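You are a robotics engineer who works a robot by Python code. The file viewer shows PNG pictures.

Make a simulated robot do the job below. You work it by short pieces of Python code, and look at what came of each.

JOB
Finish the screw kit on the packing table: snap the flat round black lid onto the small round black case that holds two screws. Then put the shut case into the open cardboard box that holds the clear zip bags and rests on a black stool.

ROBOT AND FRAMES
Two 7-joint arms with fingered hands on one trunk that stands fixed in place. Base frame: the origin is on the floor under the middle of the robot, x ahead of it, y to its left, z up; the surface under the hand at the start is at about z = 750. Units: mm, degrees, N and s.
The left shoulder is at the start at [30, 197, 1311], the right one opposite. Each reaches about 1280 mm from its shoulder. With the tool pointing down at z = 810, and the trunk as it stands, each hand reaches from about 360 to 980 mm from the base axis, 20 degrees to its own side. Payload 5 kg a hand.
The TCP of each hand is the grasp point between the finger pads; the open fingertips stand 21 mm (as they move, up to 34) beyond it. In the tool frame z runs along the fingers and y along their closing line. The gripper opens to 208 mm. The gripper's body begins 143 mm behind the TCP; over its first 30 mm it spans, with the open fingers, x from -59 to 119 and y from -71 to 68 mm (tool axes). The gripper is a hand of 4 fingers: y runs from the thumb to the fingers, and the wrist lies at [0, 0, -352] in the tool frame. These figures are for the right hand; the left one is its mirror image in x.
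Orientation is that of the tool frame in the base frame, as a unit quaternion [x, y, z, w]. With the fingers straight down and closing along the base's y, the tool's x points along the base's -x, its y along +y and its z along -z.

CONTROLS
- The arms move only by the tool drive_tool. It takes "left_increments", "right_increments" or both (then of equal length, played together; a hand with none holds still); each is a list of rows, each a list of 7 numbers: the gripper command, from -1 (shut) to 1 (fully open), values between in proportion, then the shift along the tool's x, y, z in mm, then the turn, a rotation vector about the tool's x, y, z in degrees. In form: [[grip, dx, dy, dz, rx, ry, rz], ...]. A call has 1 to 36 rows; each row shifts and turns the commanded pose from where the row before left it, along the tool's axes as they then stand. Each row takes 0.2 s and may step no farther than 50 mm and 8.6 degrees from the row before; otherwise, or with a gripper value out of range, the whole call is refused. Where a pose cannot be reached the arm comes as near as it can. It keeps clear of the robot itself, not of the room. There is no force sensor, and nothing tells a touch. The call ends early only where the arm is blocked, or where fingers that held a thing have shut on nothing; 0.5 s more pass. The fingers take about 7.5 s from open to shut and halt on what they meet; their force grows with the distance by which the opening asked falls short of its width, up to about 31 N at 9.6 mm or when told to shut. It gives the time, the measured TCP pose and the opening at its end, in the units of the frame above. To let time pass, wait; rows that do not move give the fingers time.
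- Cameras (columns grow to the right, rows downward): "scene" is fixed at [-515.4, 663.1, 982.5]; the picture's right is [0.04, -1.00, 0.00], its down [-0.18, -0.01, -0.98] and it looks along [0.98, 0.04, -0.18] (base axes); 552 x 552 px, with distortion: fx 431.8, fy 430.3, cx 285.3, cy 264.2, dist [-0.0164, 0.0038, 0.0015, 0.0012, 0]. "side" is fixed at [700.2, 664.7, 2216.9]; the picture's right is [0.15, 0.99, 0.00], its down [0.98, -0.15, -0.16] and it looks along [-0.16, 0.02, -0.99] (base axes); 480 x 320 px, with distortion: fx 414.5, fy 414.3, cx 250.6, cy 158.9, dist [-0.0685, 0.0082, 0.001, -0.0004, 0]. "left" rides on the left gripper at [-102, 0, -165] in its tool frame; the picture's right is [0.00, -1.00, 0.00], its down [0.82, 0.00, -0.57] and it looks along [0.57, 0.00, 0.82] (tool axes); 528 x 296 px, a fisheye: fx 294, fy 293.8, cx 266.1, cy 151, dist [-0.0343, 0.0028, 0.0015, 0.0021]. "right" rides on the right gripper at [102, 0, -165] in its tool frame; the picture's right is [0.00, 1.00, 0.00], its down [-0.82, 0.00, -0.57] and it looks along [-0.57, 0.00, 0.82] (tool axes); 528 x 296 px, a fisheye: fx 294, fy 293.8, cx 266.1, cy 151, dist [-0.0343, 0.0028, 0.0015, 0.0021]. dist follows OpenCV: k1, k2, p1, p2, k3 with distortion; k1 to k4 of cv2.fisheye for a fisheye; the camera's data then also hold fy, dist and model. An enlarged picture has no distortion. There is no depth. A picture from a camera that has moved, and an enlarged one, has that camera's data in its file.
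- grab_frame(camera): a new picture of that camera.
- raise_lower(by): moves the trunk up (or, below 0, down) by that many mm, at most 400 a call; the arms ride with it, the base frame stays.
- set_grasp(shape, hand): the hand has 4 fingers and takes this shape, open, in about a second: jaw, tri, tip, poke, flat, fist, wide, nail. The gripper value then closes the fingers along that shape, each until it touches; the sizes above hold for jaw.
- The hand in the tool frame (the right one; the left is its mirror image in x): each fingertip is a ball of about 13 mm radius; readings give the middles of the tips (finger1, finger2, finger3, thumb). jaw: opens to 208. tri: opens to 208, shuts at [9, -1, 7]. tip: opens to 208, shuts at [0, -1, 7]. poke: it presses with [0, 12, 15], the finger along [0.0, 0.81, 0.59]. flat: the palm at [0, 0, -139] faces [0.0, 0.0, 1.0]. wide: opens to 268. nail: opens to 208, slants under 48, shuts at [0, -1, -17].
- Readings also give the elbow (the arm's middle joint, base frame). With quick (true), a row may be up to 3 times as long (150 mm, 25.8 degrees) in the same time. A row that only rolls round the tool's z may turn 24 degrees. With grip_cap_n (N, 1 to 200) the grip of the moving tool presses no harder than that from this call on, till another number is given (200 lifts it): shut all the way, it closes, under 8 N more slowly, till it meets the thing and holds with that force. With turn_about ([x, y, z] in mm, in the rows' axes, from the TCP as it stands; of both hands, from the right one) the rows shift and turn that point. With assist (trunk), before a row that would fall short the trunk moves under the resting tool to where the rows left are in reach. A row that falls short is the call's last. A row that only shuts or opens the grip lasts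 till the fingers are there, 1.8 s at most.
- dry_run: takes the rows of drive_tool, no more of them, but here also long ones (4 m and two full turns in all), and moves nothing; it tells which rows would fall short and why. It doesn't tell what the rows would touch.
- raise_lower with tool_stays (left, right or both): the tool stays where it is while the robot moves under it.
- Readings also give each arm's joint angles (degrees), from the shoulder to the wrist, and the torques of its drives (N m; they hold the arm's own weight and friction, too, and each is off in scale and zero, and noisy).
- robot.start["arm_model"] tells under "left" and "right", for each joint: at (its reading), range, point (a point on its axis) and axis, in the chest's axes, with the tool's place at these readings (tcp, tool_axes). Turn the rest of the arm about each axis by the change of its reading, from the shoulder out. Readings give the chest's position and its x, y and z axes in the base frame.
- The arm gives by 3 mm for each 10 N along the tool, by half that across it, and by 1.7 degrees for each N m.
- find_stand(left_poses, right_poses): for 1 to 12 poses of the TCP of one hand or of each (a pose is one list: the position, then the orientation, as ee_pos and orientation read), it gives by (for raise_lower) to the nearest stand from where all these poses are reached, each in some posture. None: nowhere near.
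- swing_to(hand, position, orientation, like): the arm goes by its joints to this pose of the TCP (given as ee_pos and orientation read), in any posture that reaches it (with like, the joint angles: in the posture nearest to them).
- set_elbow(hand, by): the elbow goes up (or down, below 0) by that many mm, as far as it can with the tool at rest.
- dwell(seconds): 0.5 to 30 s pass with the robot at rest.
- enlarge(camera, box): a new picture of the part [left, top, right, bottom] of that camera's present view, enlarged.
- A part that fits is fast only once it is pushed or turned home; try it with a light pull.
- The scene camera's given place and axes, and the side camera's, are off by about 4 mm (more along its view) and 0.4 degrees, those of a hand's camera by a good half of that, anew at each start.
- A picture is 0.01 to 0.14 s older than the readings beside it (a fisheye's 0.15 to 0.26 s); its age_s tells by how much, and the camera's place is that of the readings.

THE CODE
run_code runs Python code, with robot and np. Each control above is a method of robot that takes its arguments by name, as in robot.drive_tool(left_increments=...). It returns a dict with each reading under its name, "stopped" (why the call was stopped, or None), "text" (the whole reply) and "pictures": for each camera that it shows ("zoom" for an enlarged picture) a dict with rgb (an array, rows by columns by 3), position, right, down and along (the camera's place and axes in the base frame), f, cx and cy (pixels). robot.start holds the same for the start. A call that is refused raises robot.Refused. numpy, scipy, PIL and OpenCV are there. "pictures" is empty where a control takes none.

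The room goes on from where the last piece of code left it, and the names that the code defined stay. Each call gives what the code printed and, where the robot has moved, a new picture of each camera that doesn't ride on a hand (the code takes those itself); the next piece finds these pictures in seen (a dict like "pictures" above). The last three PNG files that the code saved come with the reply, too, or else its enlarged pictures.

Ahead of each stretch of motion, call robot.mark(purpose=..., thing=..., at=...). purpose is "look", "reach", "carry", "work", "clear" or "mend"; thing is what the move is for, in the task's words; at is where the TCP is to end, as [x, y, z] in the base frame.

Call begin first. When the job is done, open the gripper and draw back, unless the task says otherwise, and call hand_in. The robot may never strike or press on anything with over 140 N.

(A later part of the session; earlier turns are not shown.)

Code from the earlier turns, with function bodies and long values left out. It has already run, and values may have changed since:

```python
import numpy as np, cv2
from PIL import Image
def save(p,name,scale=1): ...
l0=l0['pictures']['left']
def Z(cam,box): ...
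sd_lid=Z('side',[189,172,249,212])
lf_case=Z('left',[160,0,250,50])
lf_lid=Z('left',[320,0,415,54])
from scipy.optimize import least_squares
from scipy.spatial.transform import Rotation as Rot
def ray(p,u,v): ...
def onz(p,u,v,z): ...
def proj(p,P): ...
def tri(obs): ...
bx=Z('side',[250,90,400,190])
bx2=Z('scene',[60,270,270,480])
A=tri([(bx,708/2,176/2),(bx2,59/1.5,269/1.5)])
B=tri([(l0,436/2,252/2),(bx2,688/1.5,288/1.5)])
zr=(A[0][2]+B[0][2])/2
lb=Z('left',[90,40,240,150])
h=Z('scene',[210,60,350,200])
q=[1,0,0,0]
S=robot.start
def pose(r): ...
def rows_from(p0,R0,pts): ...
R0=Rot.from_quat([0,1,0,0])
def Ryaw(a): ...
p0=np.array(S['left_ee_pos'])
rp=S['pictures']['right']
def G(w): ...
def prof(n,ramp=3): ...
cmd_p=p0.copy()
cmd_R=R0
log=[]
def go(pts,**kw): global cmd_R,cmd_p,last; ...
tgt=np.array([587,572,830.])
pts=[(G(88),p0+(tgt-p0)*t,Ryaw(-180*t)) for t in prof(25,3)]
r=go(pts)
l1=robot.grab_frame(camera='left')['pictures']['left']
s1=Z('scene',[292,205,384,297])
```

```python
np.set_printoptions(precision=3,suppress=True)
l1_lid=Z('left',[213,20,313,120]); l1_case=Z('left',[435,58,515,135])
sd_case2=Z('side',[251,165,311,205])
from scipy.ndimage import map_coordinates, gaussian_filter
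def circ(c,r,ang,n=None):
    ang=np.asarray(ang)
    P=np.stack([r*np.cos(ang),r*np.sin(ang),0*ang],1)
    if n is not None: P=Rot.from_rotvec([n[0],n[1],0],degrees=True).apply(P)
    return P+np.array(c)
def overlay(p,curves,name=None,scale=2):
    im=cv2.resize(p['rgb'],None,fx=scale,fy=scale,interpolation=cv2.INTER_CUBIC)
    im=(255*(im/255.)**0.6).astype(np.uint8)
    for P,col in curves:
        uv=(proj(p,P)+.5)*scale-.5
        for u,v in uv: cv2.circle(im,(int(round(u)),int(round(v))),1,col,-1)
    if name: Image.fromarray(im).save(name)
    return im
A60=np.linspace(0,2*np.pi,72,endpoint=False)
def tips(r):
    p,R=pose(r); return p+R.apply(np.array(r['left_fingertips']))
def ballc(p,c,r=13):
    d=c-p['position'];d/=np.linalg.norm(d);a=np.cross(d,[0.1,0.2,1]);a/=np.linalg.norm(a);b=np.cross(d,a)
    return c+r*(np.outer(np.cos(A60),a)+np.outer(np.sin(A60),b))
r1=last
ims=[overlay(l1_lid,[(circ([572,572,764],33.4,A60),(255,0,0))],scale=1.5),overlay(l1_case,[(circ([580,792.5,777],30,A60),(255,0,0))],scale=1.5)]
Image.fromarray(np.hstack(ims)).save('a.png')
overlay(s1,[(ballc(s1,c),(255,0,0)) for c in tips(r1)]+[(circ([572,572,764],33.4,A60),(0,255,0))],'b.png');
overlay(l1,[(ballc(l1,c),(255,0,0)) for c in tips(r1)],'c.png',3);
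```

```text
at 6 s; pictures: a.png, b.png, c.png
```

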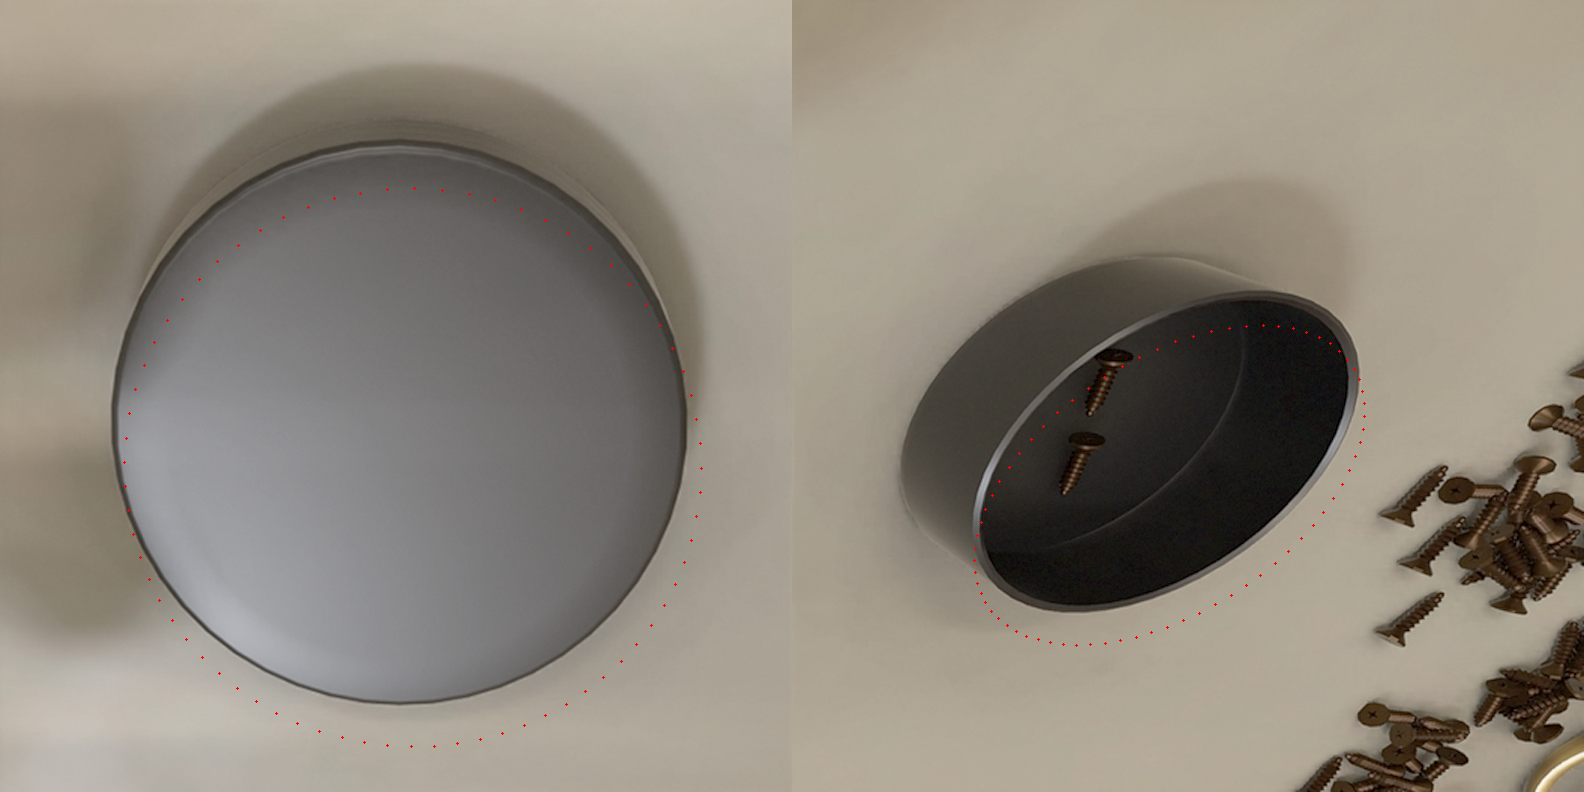

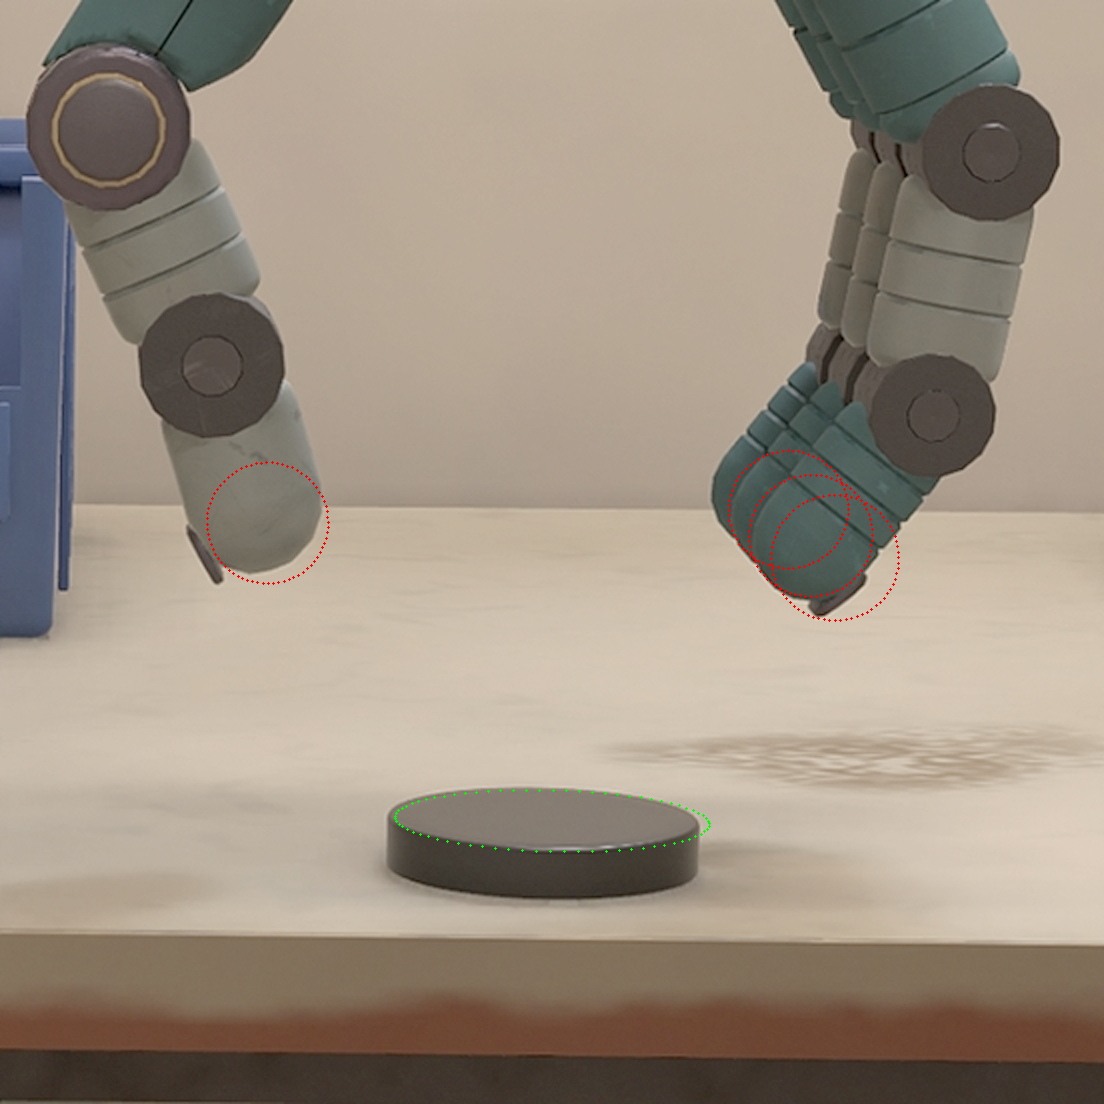

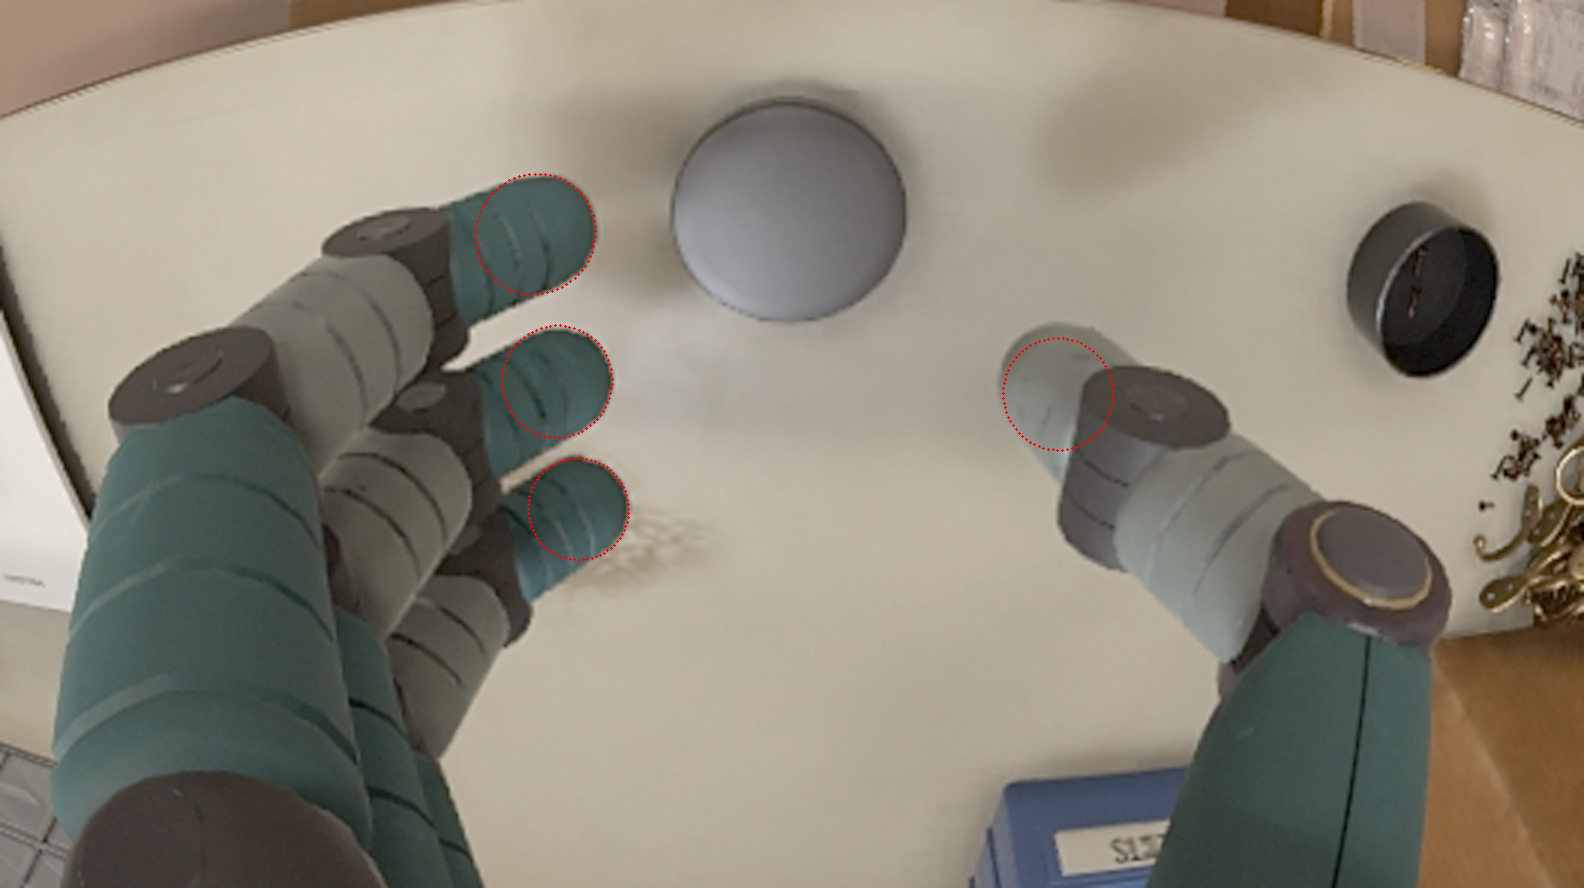

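```python
def edges(p,c,r,ang,n=None,rng=2.0,pol=1,sig=1.0):
    g=gaussian_filter(p['rgb'].astype(float).mean(2),sig)
    out=[];st=[]
    ss=np.linspace(-rng,rng,81)
    for a in ang:
        P=np.vstack([circ(c,r+s,[a],n) for s in (ss[0],ss[-1])])
        e=proj(p,P);uv=e[0]+(e[1]-e[0])*np.linspace(0,1,81)[:,None]
        if uv.min()<1 or uv[:,0].max()>g.shape[1]-2 or uv[:,1].max()>g.shape[0]-2: continue
        v=map_coordinates(g,[uv[:,1],uv[:,0]],order=3 if False else 1)
        d=pol*gaussian_filter(np.gradient(v),2);i=np.argmax(d[2:-2])+2
        out.append(uv[i]);st.append(d[i])
    return np.array(out)
def fitz(p,uv,z,r=None):
    P=np.array([onz(p,u,v,z) for u,v in uv])[:,:2]
    c0=P.mean(0)
    if r is None:
        s=least_squares(lambda x:np.linalg.norm(P-x[:2],axis=1)-x[2],[*c0,30],loss='soft_l1',f_scale=.15)
    else:
        s0=least_squares(lambda x:np.linalg.norm(P-x[:2],axis=1)-x[2],[*c0,30],loss='soft_l1',f_scale=.15)
        s=least_squares(lambda x:np.linalg.norm(P-x[:2],axis=1)-r,s0.x[:2],loss='soft_l1',f_scale=.15)
    return s.x,float(np.median(np.abs(s.fun)))
c=onz(l1_lid,399.5/1.5,422/1.5,760);print(c)
e_l1=edges(l1_lid,c,33.4,A60)
for z in (756,758,760,762,764): print('lid l1',z,fitz(l1_lid,e_l1,z))
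c=onz(lf_lid,765-528,287,760)
e_l0=edges(lf_lid,c,33.4,np.radians(np.linspace(-200,-20,40)),rng=3)
for z in (756,760,764): print('lid l0',z,fitz(lf_lid,e_l0,z))
c=onz(l1_case,(1166-792)/1.5,451/1.5,774);print(c)
e_c1=edges(l1_case,c,30,np.radians(np.linspace(-30,160,50)),rng=3)
for z in (770,772,774,776): print('case l1',z,fitz(l1_case,e_c1,z))
c=onz(lf_case,277,245,774)
e_c0=edges(lf_case,c,30,A60,rng=3)
for z in (770,772,774,776): print('case l0',z,fitz(lf_case,e_c0,z))
c=onz(sd_case2,243,160,774);e=edges(sd_case2,c,30,A60,rng=3);print('case side',fitz(sd_case2,e,774))
c=onz(sd_lid,240,160,760);e=edges(sd_lid,c,33.4,A60,rng=3);print('lid side',fitz(sd_lid,e,760))
bx3=Z('side',[260,100,380,180]);save(bx3,'a.png',2)
```

```text
[565.459 570.45  760.   ]
lid l1 756 (array([568.553, 570.391,  33.814]), 0.5372768642655394)
lid l1 758 (array([567.848, 570.414,  33.531]), 0.5355007332268862)
lid l1 760 (array([567.144, 570.437,  33.248]), 0.5337345629752264)
lid l1 762 (array([566.44 , 570.46 ,  32.965]), 0.531960679491366)
lid l1 764 (array([565.735, 570.483,  32.682]), 0.5301867586165692)
lid l0 756 (array([571.431, 567.461,  33.83 ]), 0.022428221466959997)
lid l0 760 (array([572.098, 568.902,  33.492]), 0.02221108979215103)
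lid l0 764 (array([572.766, 570.343,  33.154]), 0.02199379897033893)
[572.856 791.552 774.   ]
case l1 770 (array([576.382, 794.59 ,  30.471]), 0.3227819071187401)
case l1 772 (array([575.569, 792.627,  30.202]), 0.32211763919648817)
case l1 774 (array([574.755, 790.664,  29.934]), 0.32144797563087835)
case l1 776 (array([573.941, 788.701,  29.666]), 0.3207643884738829)
case l0 770 (array([579.288, 792.035,  30.298]), 0.03635473552006019)
case l0 772 (array([579.593, 791.618,  30.141]), 0.03605246108739202)
case l0 774 (array([579.899, 791.201,  29.984]), 0.03575010454565408)
case l0 776 (array([580.204, 790.784,  29.827]), 0.035447668392048826)
case side (array([574.623, 792.986,  29.638]), 0.04473253060047355)
lid side (array([565.567, 572.537,  33.306]), 0.04666574925322564)
at 6 s; pictures: a.png
```

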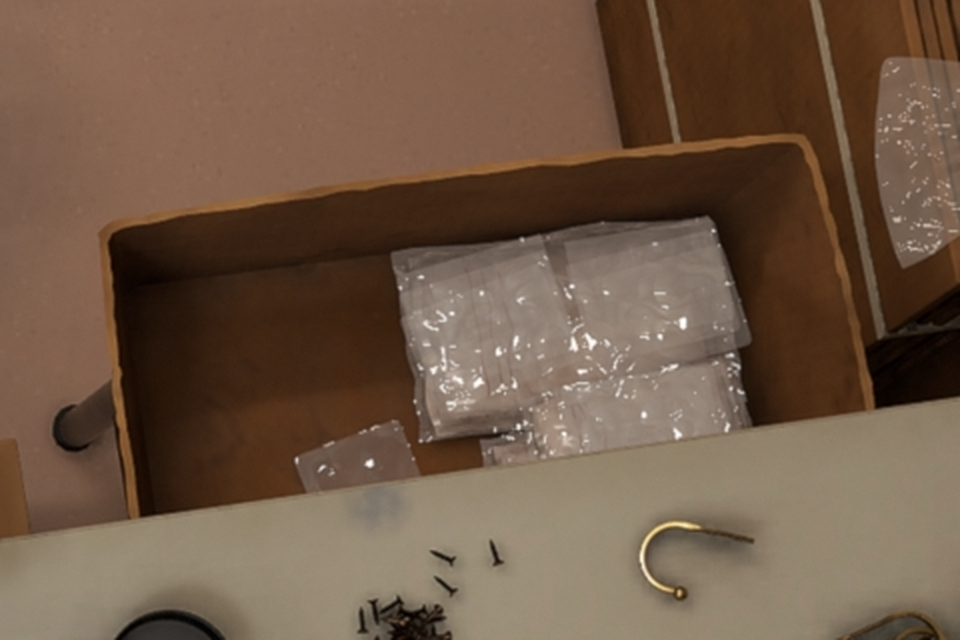

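```python
def fit_iter(p,c,r,ang,z,rngs=(4,2,1),pol=1):
    c=np.array([c[0],c[1],z],float)
    for g in rngs:
        e=edges(p,c,r,ang,rng=g,pol=pol);x,res=fitz(p,e,z);c[:2]=x[:2];r=x[2]
    return e,x,res
e_l1,x,res=fit_iter(l1_lid,[567.2,570.4],33.4,A60,760,(1.5,1,1));print(x,res)
for z in (758,760,762): print(z,fitz(l1_lid,e_l1,z))
e_c1,x,res=fit_iter(l1_case,[575,790.7],30,np.radians(np.linspace(-30,160,50)),774,(1.5,1,1));print(x,res)
for z in (772,774,776): print(z,fitz(l1_case,e_c1,z))
def showe(p,e,scale=2):
    im=overlay(p,[],scale=scale)
    for u,v in (e+.5)*scale-.5: cv2.circle(im,(int(round(u)),int(round(v))),1,(255,0,0),-1)
    return im
Image.fromarray(np.hstack([showe(l1_lid,e_l1,1.5),showe(l1_case,e_c1,1.5)])).save('a.png')
P=np.array([onz(l1_lid,u,v,760) for u,v in e_l1]);print(np.linalg.norm(P[:,:2]-fitz(l1_lid,e_l1,760)[0][:2],axis=1)[::3])
print({a:b for a,b in l1_lid.items() if a!='rgb'})
print({a:b for a,b in l1.items() if a!='rgb'})
```

```text
[568.06  570.327  33.549] 0.03529087213863136
758 (array([568.768, 570.303,  33.833]), 0.035590965866287405)
760 (array([568.06 , 570.327,  33.549]), 0.03529087213863136)
762 (array([567.353, 570.35 ,  33.264]), 0.03499079251174919)
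[574.837 790.979  29.846] 0.18335735003854126
772 (array([575.651, 792.942,  30.114]), 0.18390942200607618)
774 (array([574.837, 790.979,  29.846]), 0.18335735003854126)
776 (array([574.023, 789.016,  29.578]), 0.18280409449995005)
[33.566 33.562 33.559 33.532 33.556 33.532 33.609 33.537 33.565 33.618
 33.62  33.598 33.576 33.579 33.581 33.559 33.511 33.562 33.587 33.586
 33.584 33.631 33.651 33.596]
{'position': array([484.5, 573.1, 996.2]), 'right': array([-0.009,  1.   , -0.004]), 'down': array([0.821, 0.01 , 0.571]), 'along': array([ 0.571,  0.002, -0.821]), 'f': 1380.2, 'cx': 280.1, 'cy': 673.9, 'age_s': 0.23}
{'position': array([484.5, 573.1, 996.2]), 'right': array([-0.009,  1.   , -0.004]), 'down': array([0.821, 0.01 , 0.571]), 'along': array([ 0.571,  0.002, -0.821]), 'f': 294.0, 'cx': 266.1, 'cy': 151.0, 'fy': 293.8, 'dist': array([-0.034,  0.003,  0.002,  0.002]), 'model': 'fisheye', 'age_s': 0.23}
at 6 s; pictures: a.png
```

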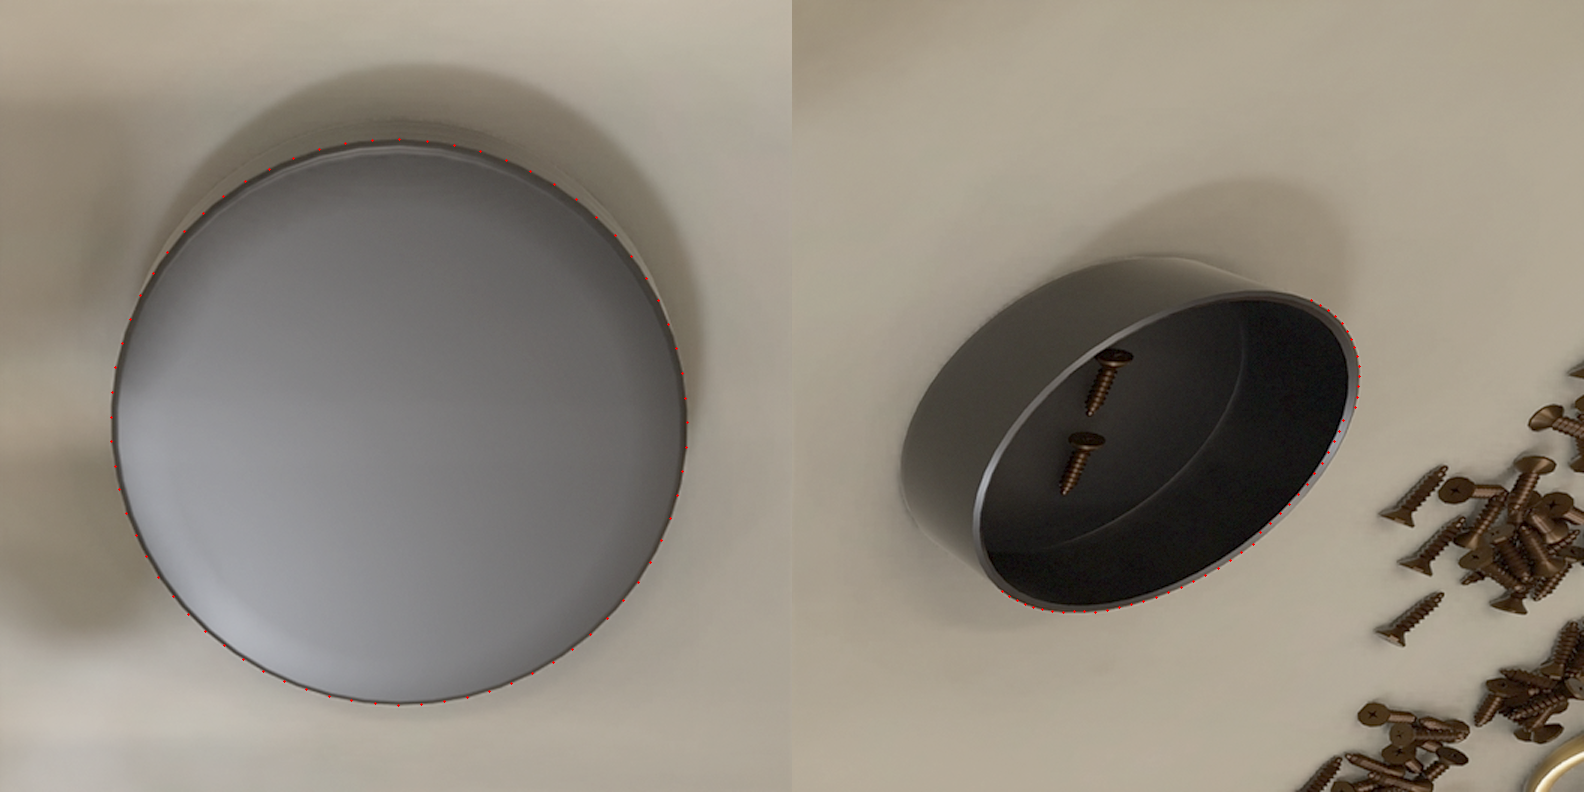

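```python
def onx(p,u,v,x):
    o,d=ray(p,u,v); return o+d*(x-o[0])/d[0]
print('nail f1',onx(s1,820/2,617/2,547.2),'ball',onx(s1,805/2,600/2,547.2),'thumb nail',onx(s1,219/2,584/2,585),'ball',onx(s1,250/2,574/2,585),'table',onx(s1,555/2,898/2,534.6))
def line(p1,n,g,R1=None,ramp=2):
    R1=R1 or cmd_R
    rv=(cmd_R.inv()*R1).as_rotvec()
    return [(g,cmd_p+(np.array(p1,float)-cmd_p)*t,cmd_R*Rot.from_rotvec(rv*t)) for t in prof(n,ramp)]
robot.mark(purpose='reach',thing='flat round black lid',at=[584,569,774])
r2=go(line([584.5,568.8,779],6,G(76)))
l2=robot.grab_frame(camera='left')['pictures']['left']
overlay(l2,[(ballc(l2,c),(255,0,0)) for c in tips(r2)],'a.png',2);
s2=Z('scene',[307,240,367,300]);save(s2,'b.png',2)
l2_lid=Z('left',[203,50,333,180])
e,x,res=fit_iter(l2_lid,[568,570.4],33.5,A60,760,(2.5,1,1));print(x,res,l2['position'])
Image.fromarray(showe(l2_lid,e,1.5)).save('c.png')
```

```text
nail f1 [547.2   519.344 812.208] ball [547.2   522.544 815.757] thumb nail [585.    643.2   812.521] ball [585.    636.553 814.741] table [534.6   573.859 754.861]
stopped None cmd [584.5 568.8 779. ]
  clock 7.9
  left_ee_pos [583.1, 569.1, 780.4]
  left_orientation [1.0, 0.001, -0.001, 0.003]
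  left_width 75.7
  left_fingertips [[-37.5, 51.1, 8.3], [-0.4, 50.6, 7.8], [37.2, 51.5, 7.4], [-0.3, -52.9, 6.3]]
  left_joint angles [47.2, 48.7, 15.0, 95.1, -51.2, 35.1, -85.9]
  left_joint torques [-11.15, -49.54, 11.7, -8.81, 0.12, -0.25, 0.5]
  chest position [5.5, 4.1, 1309.1]
[567.591 571.542  33.235] 0.05301684863587752 [482.4 570.1 945.2]
at 8 s; pictures: scene, side, a.png, b.png, c.png
```

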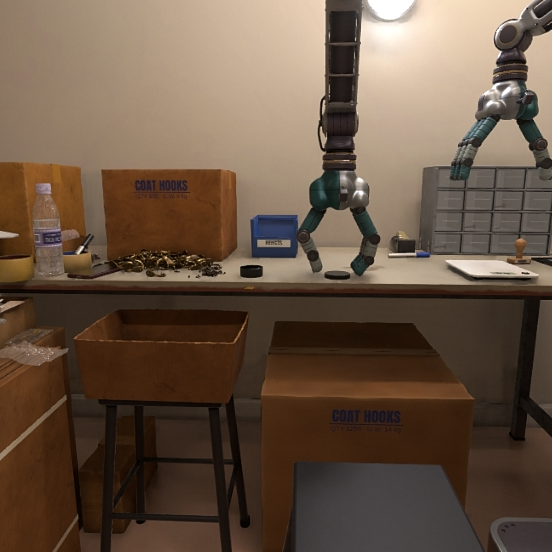

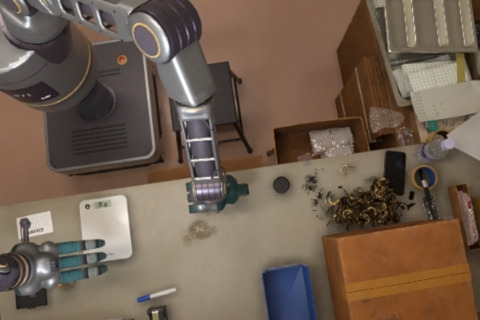

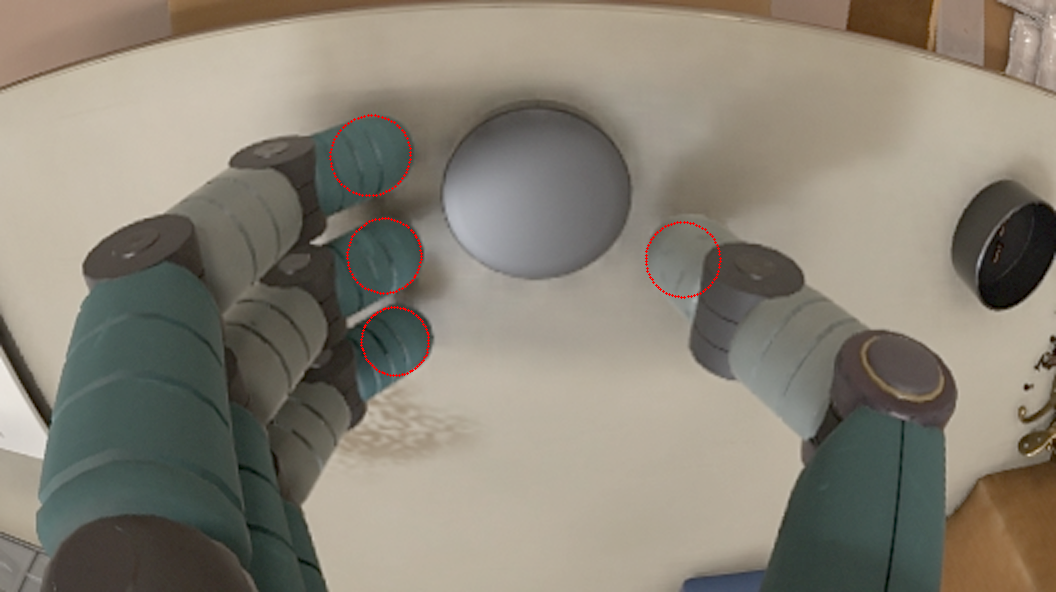

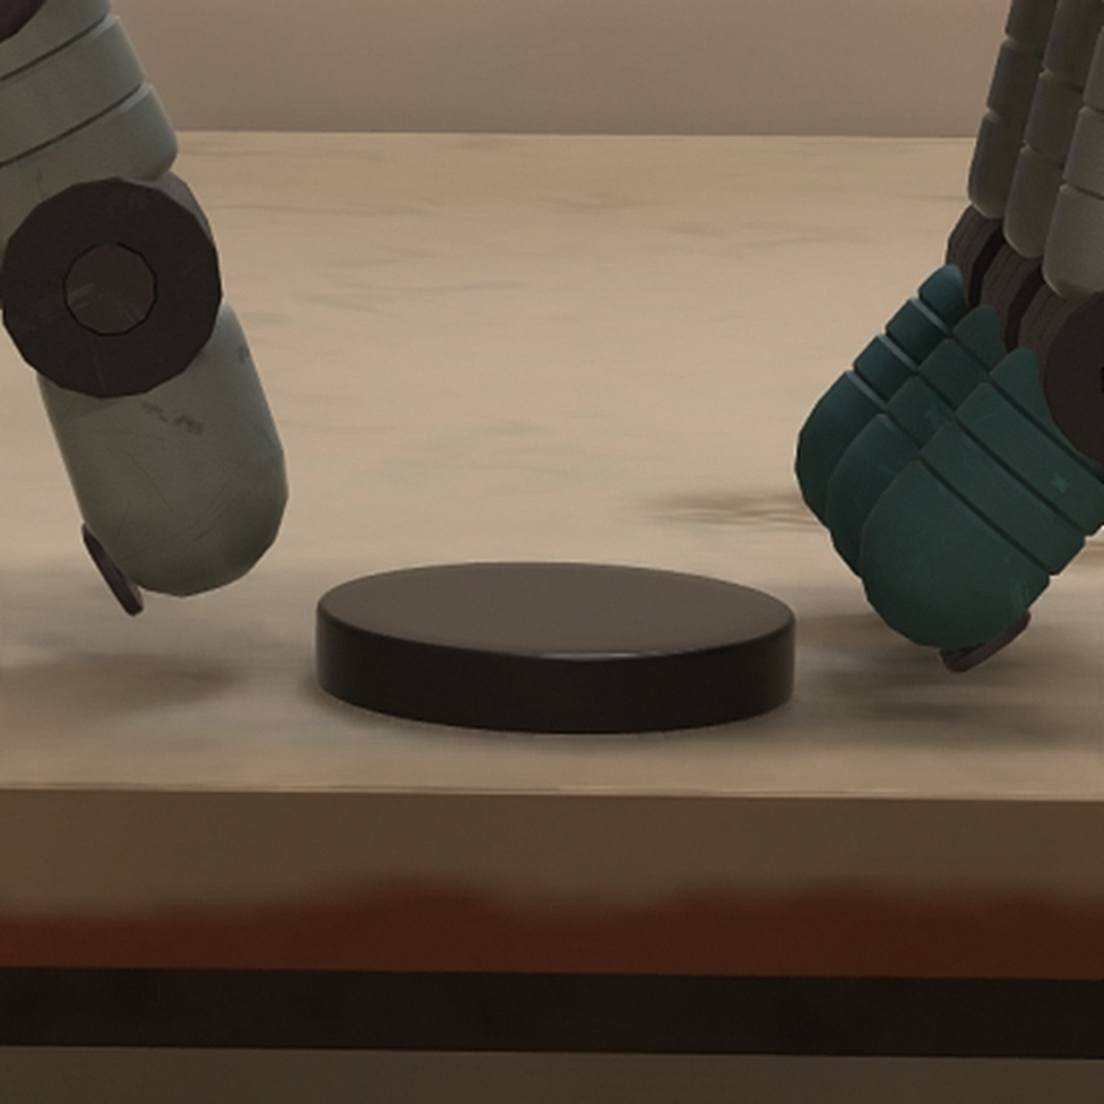

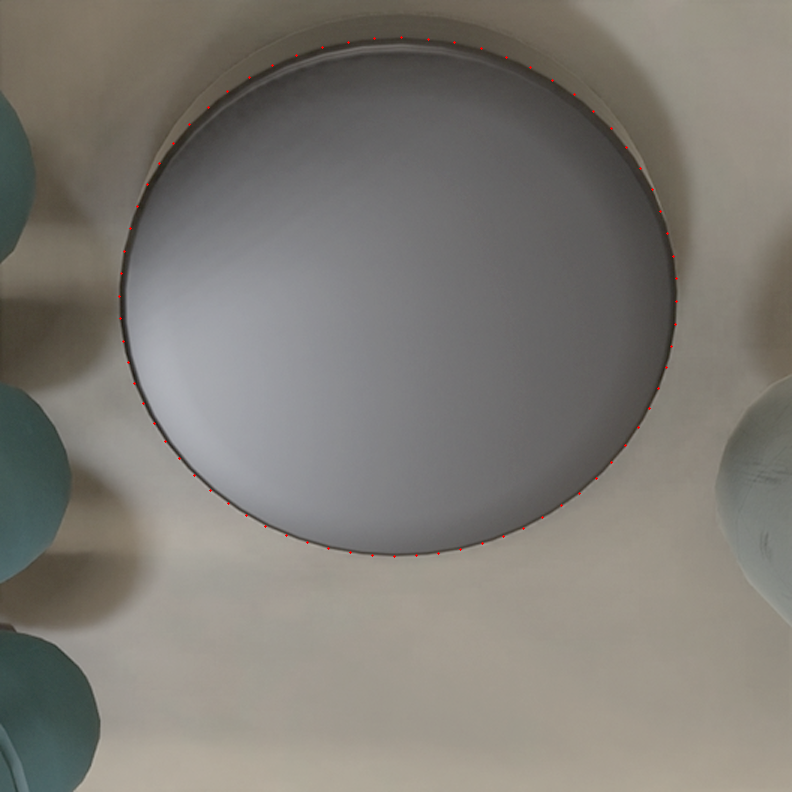

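```python
print('nail f1',onx(s2,955/2,672/2,546),'thumb nail',onx(s2,137/2,615/2,583),'table',onx(s2,570/2,733/2,534.4))
robot.mark(purpose='reach',thing='flat round black lid',at=[583,570,774])
pts=line([584.0,569.8,772.8],3,G(70),ramp=1)
pts+=[(G(44),pts[-1][1],pts[-1][2])]*2
r3=go(pts,grip_cap_n=14)
l3=robot.grab_frame(camera='left')['pictures']['left']
overlay(l3,[(ballc(l3,c),(255,0,0)) for c in tips(r3)],'a.png',2);
s3=Z('scene',[307,240,367,300]);save(s3,'b.png',2)
l3_lid=Z('left',[203,50,333,180]);save(l3_lid,'c.png',1.5)
print(r3['text'])
```

```text
nail f1 [546.    521.641 761.346] thumb nail [583.    631.789 760.892] table [534.4   574.613 754.916]
stopped None cmd [584.  569.8 772.8]
  clock 9.8
  left_ee_pos [582.9, 571.8, 775.9]
  left_orientation [1.0, 0.001, 0.0, 0.002]
  left_width 53.1
  left_fingertips [[-36.3, 38.2, 7.6], [0.0, 40.7, 8.4], [36.7, 38.1, 8.4], [-0.2, -41.0, 5.2]]
  left_joint angles [47.2, 49.2, 14.7, 94.8, -51.4, 34.7, -85.8]
  left_joint torques [-9.89, -47.36, 11.62, -8.75, 0.35, -0.11, 0.64]
  chest position [5.4, 4.1, 1309.1]
clock: 9.8
left_ee_pos: [582.9, 571.8, 775.9]
left_orientation: [1.0, 0.001, 0.0, 0.002]
left_width: 53.1
left_shape: jaw
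left_fingertips: [[-36.3, 38.2, 7.6], [0.0, 40.7, 8.4], [36.7, 38.1, 8.4], [-0.2, -41.0, 5.2]]
left_joint angles: [47.2, 49.2, 14.7, 94.8, -51.4, 34.7, -85.8]
left_joint torques: [-9.89, -47.36, 11.62, -8.75, 0.35, -0.11, 0.64]
left_elbow: [303.0, 555.3, 1480.2]
right_ee_pos: [727.3, 107.2, 1018.0]
right_orientation: [0.0, 1.0, -0.001, 0.0]
right_width: 207.9
right_shape: jaw
right_fingertips: [[37.0, 115.9, 9.7], [-0.7, 116.0, 9.6], [-37.0, 116.1, 8.9], [0.7, -119.3, 6.8]]
right_joint angles: [-14.3, 55.7, 15.5, 80.8, -37.0, 59.2, -42.5]
right_joint torques: [-12.71, -60.36, 15.52, -25.18, -0.18, -0.38, 0.54]
right_elbow: [433.7, -168.1, 1572.9]
left joints allow a turn about the tool's z of: [90.0, -340.0]
trunk travel left (down, up): [-164.0, 326.0]
chest position: [5.4, 4.1, 1309.1]
chest axes: [[1.0, 0.0, -0.0042], [0.0, 1.0, -0.0024], [0.0042, 0.0024, 1.0]]
at 10 s; pictures: scene, side, a.png, b.png, c.png
```

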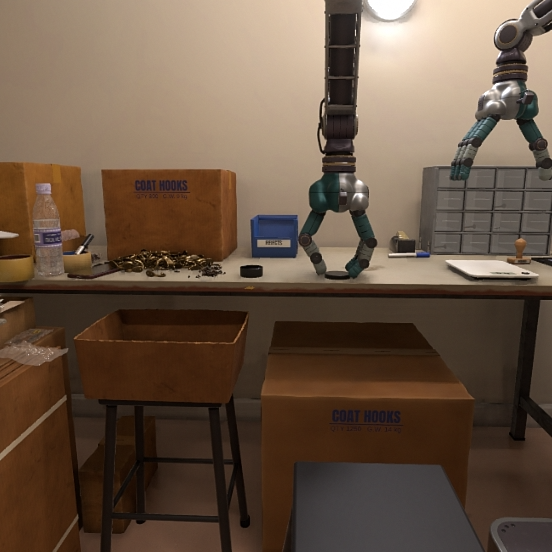

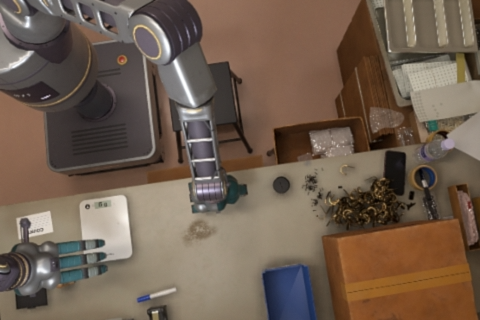

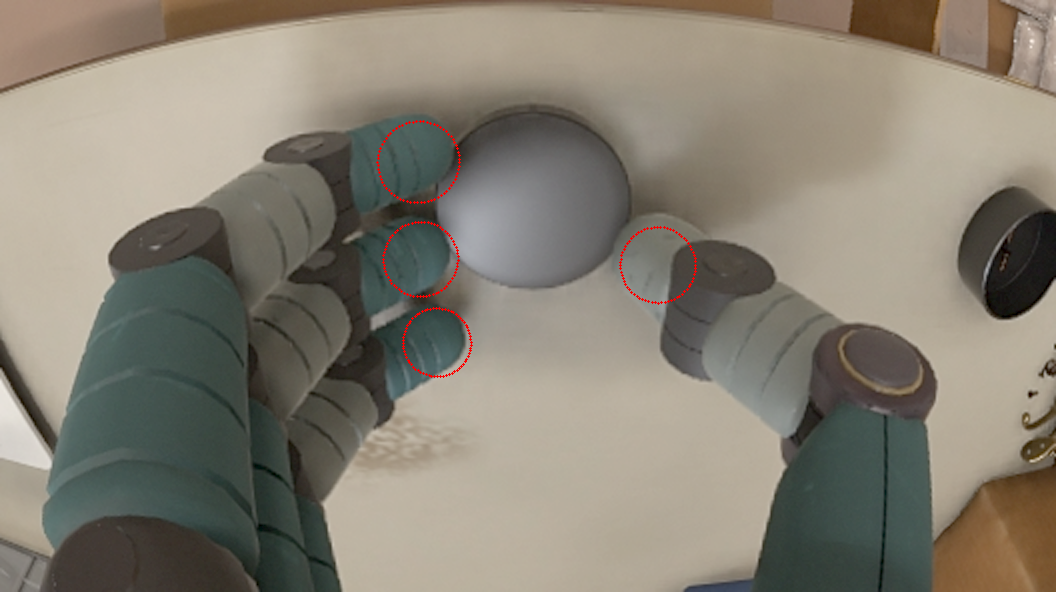

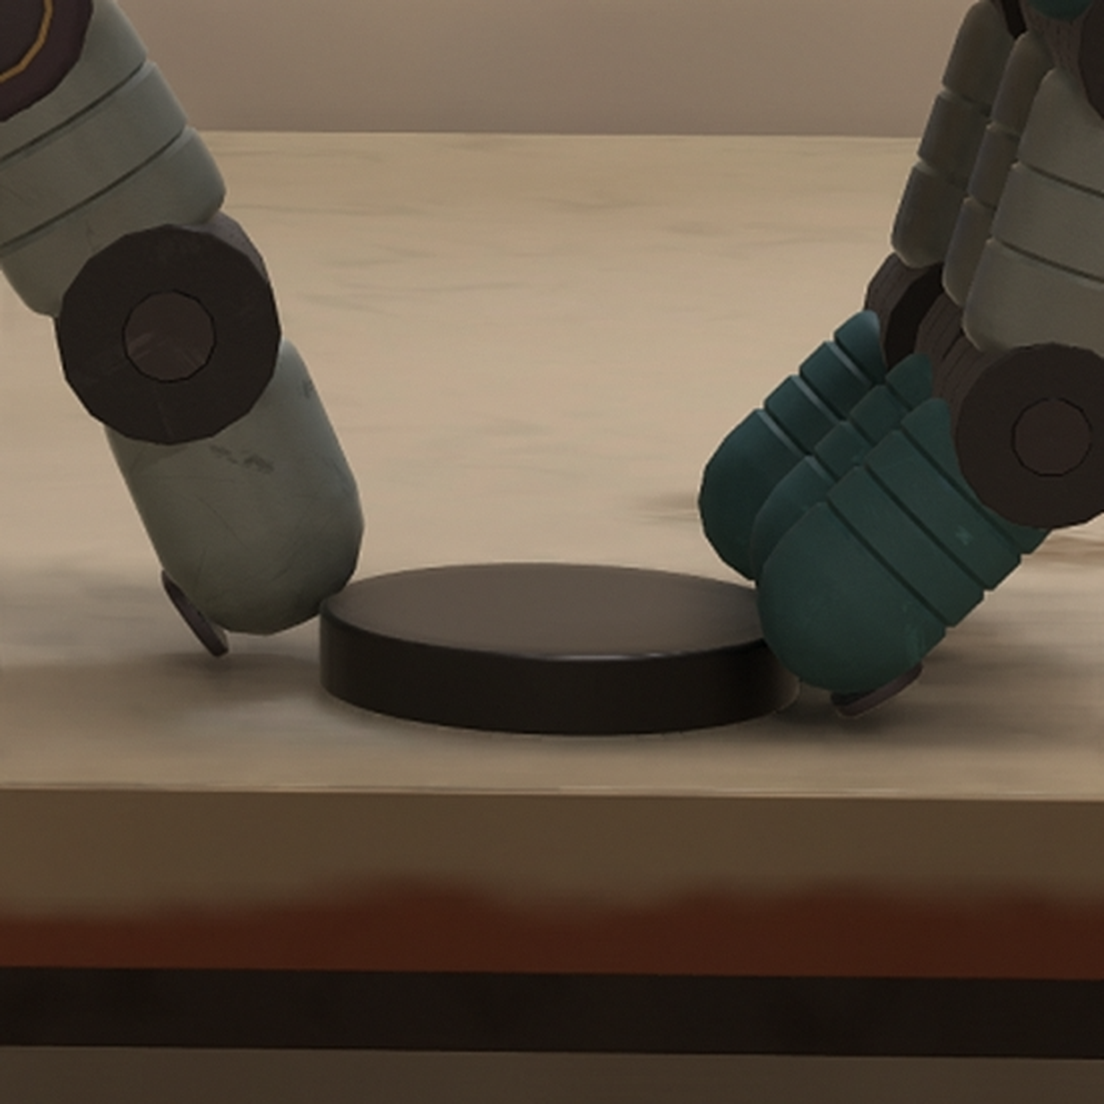

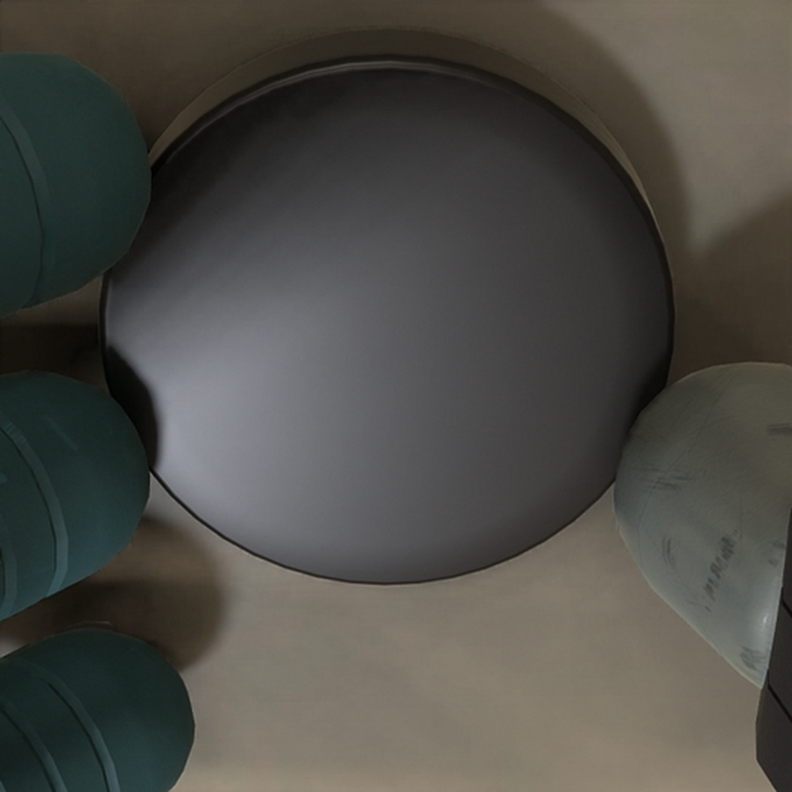

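```python
robot.mark(purpose='carry',thing='flat round black lid',at=[584,578,812])
b=cmd_p.copy()
pts=[(G(44),b+np.array([0,dy,dz]),cmd_R) for dy,dz in ((0,3),(0,9),(0,17),(1.5,25),(4,32),(8,37))]
r4=go(pts)
l4=robot.grab_frame(camera='left')['pictures']['left'];save(l4,'a.png',2)
s4=Z('scene',[304,232,364,292]);save(s4,'b.png',2)
l4_lid=Z('left',[203,50,333,180]);save(l4_lid,'c.png',1.5)
```

```text
stopped stopped in row 5 (left hand): the held thing left the tool; the commanded pose is now the measured one cmd [584.  577.8 809.8]
  clock 11.1
  left_ee_pos [582.0, 572.0, 802.9]
  left_orientation [1.0, 0.001, 0.0, 0.002]
  left_width 46.4
  left_fingertips [[-37.3, 34.4, 7.5], [0.1, 34.9, 8.3], [37.1, 34.8, 7.6], [-0.5, -37.3, 4.8]]
  left_joint angles [47.6, 46.7, 15.8, 95.9, -50.1, 36.1, -86.9]
  left_joint torques [-10.19, -47.45, 12.11, -9.79, 0.19, -0.16, 0.58]
  chest position [5.3, 4.1, 1309.1]
at 11 s; pictures: scene, side, a.png, b.png, c.png
```

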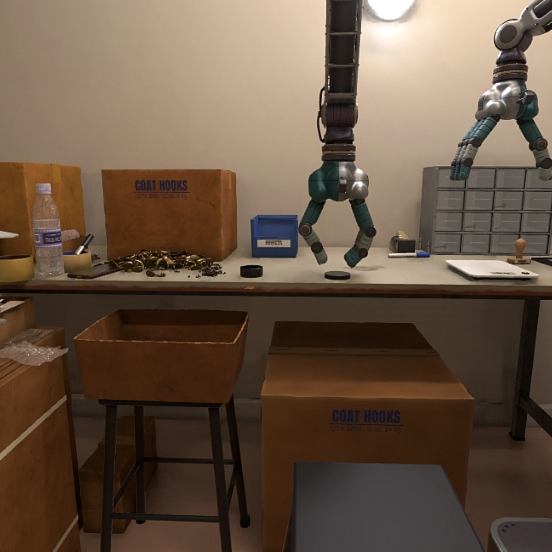

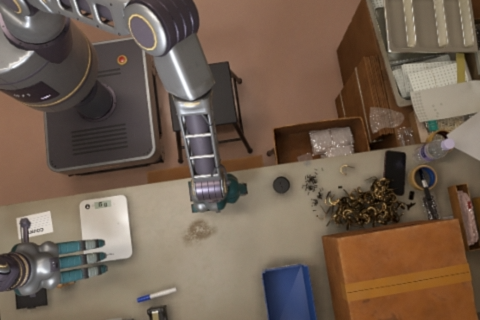

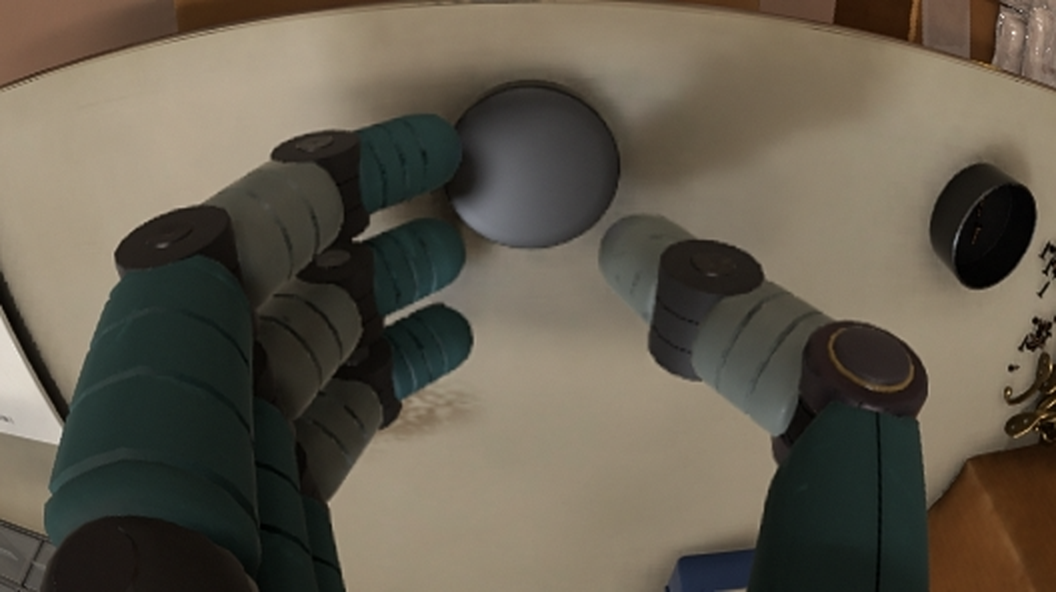

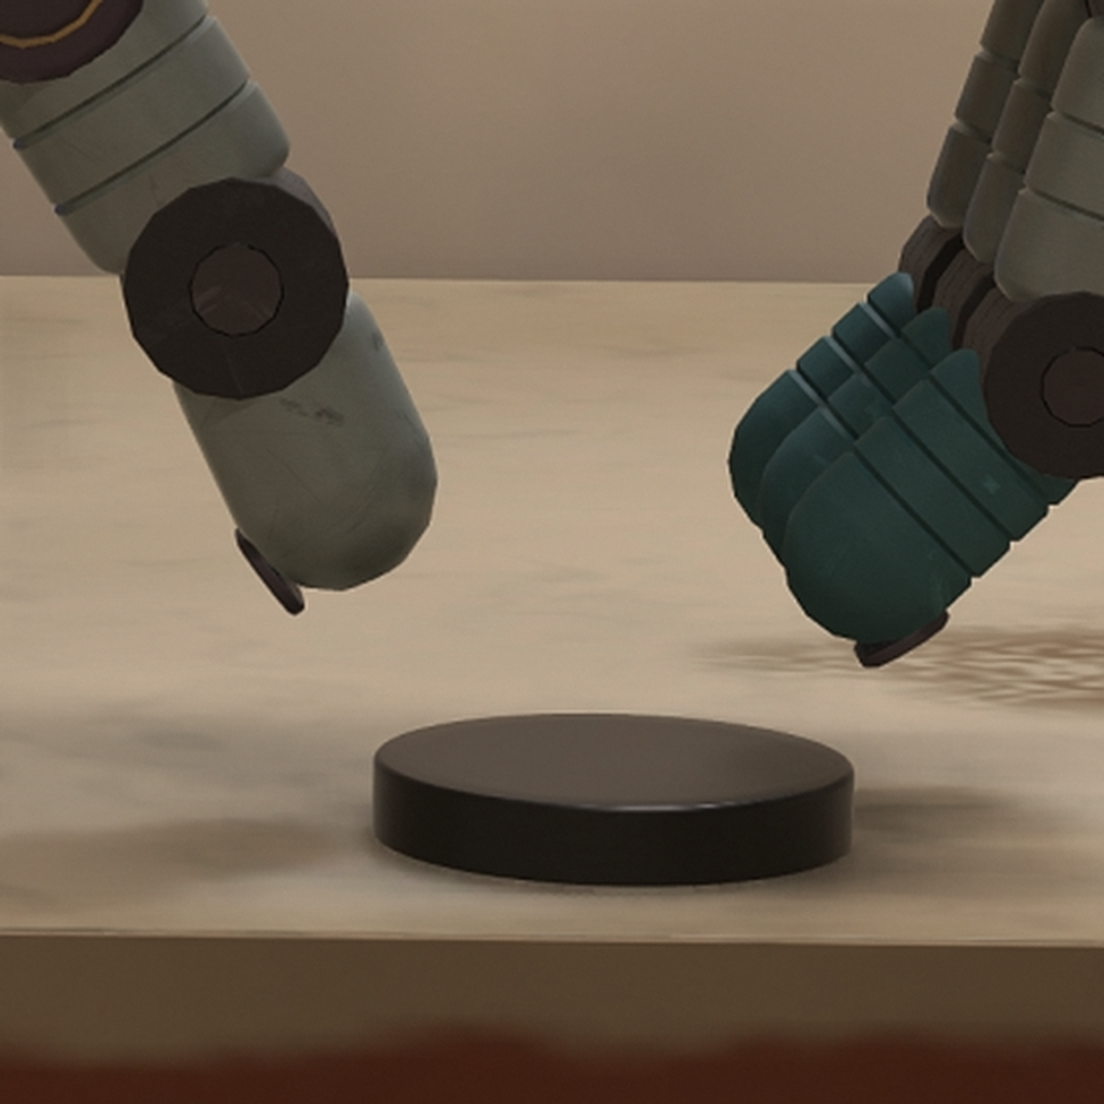

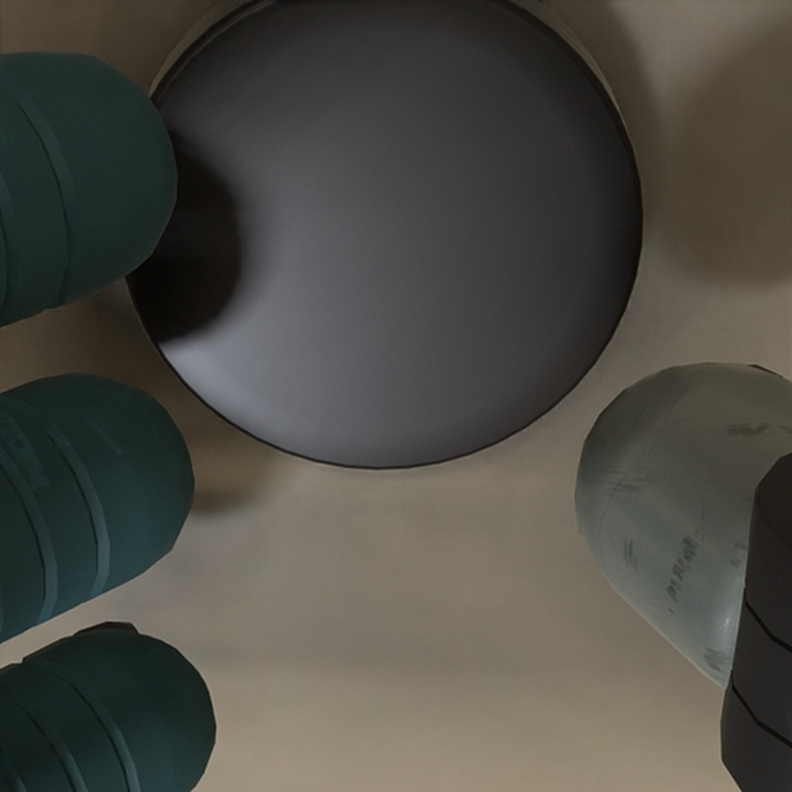

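```python
cmd_p,cmd_R=pose(r4)
n1=Z('side',[70,232,130,282]);save(n1,'a.png',2)
n2=Z('scene',[440,150,480,190]);overlay(n2,[],'b.png',1.5)
rr=robot.grab_frame(camera='right')['pictures']['right']
print(proj(rr,tips(r4)))
n3=Z('right',[468,0,528,60]);overlay(n3,[],'c.png',2);
```

```text
[[524.182 -21.539]
 [521.281  -1.759]
 [518.554  18.042]
 [544.586   8.903]]
at 11 s; pictures: a.png, b.png, c.png
```

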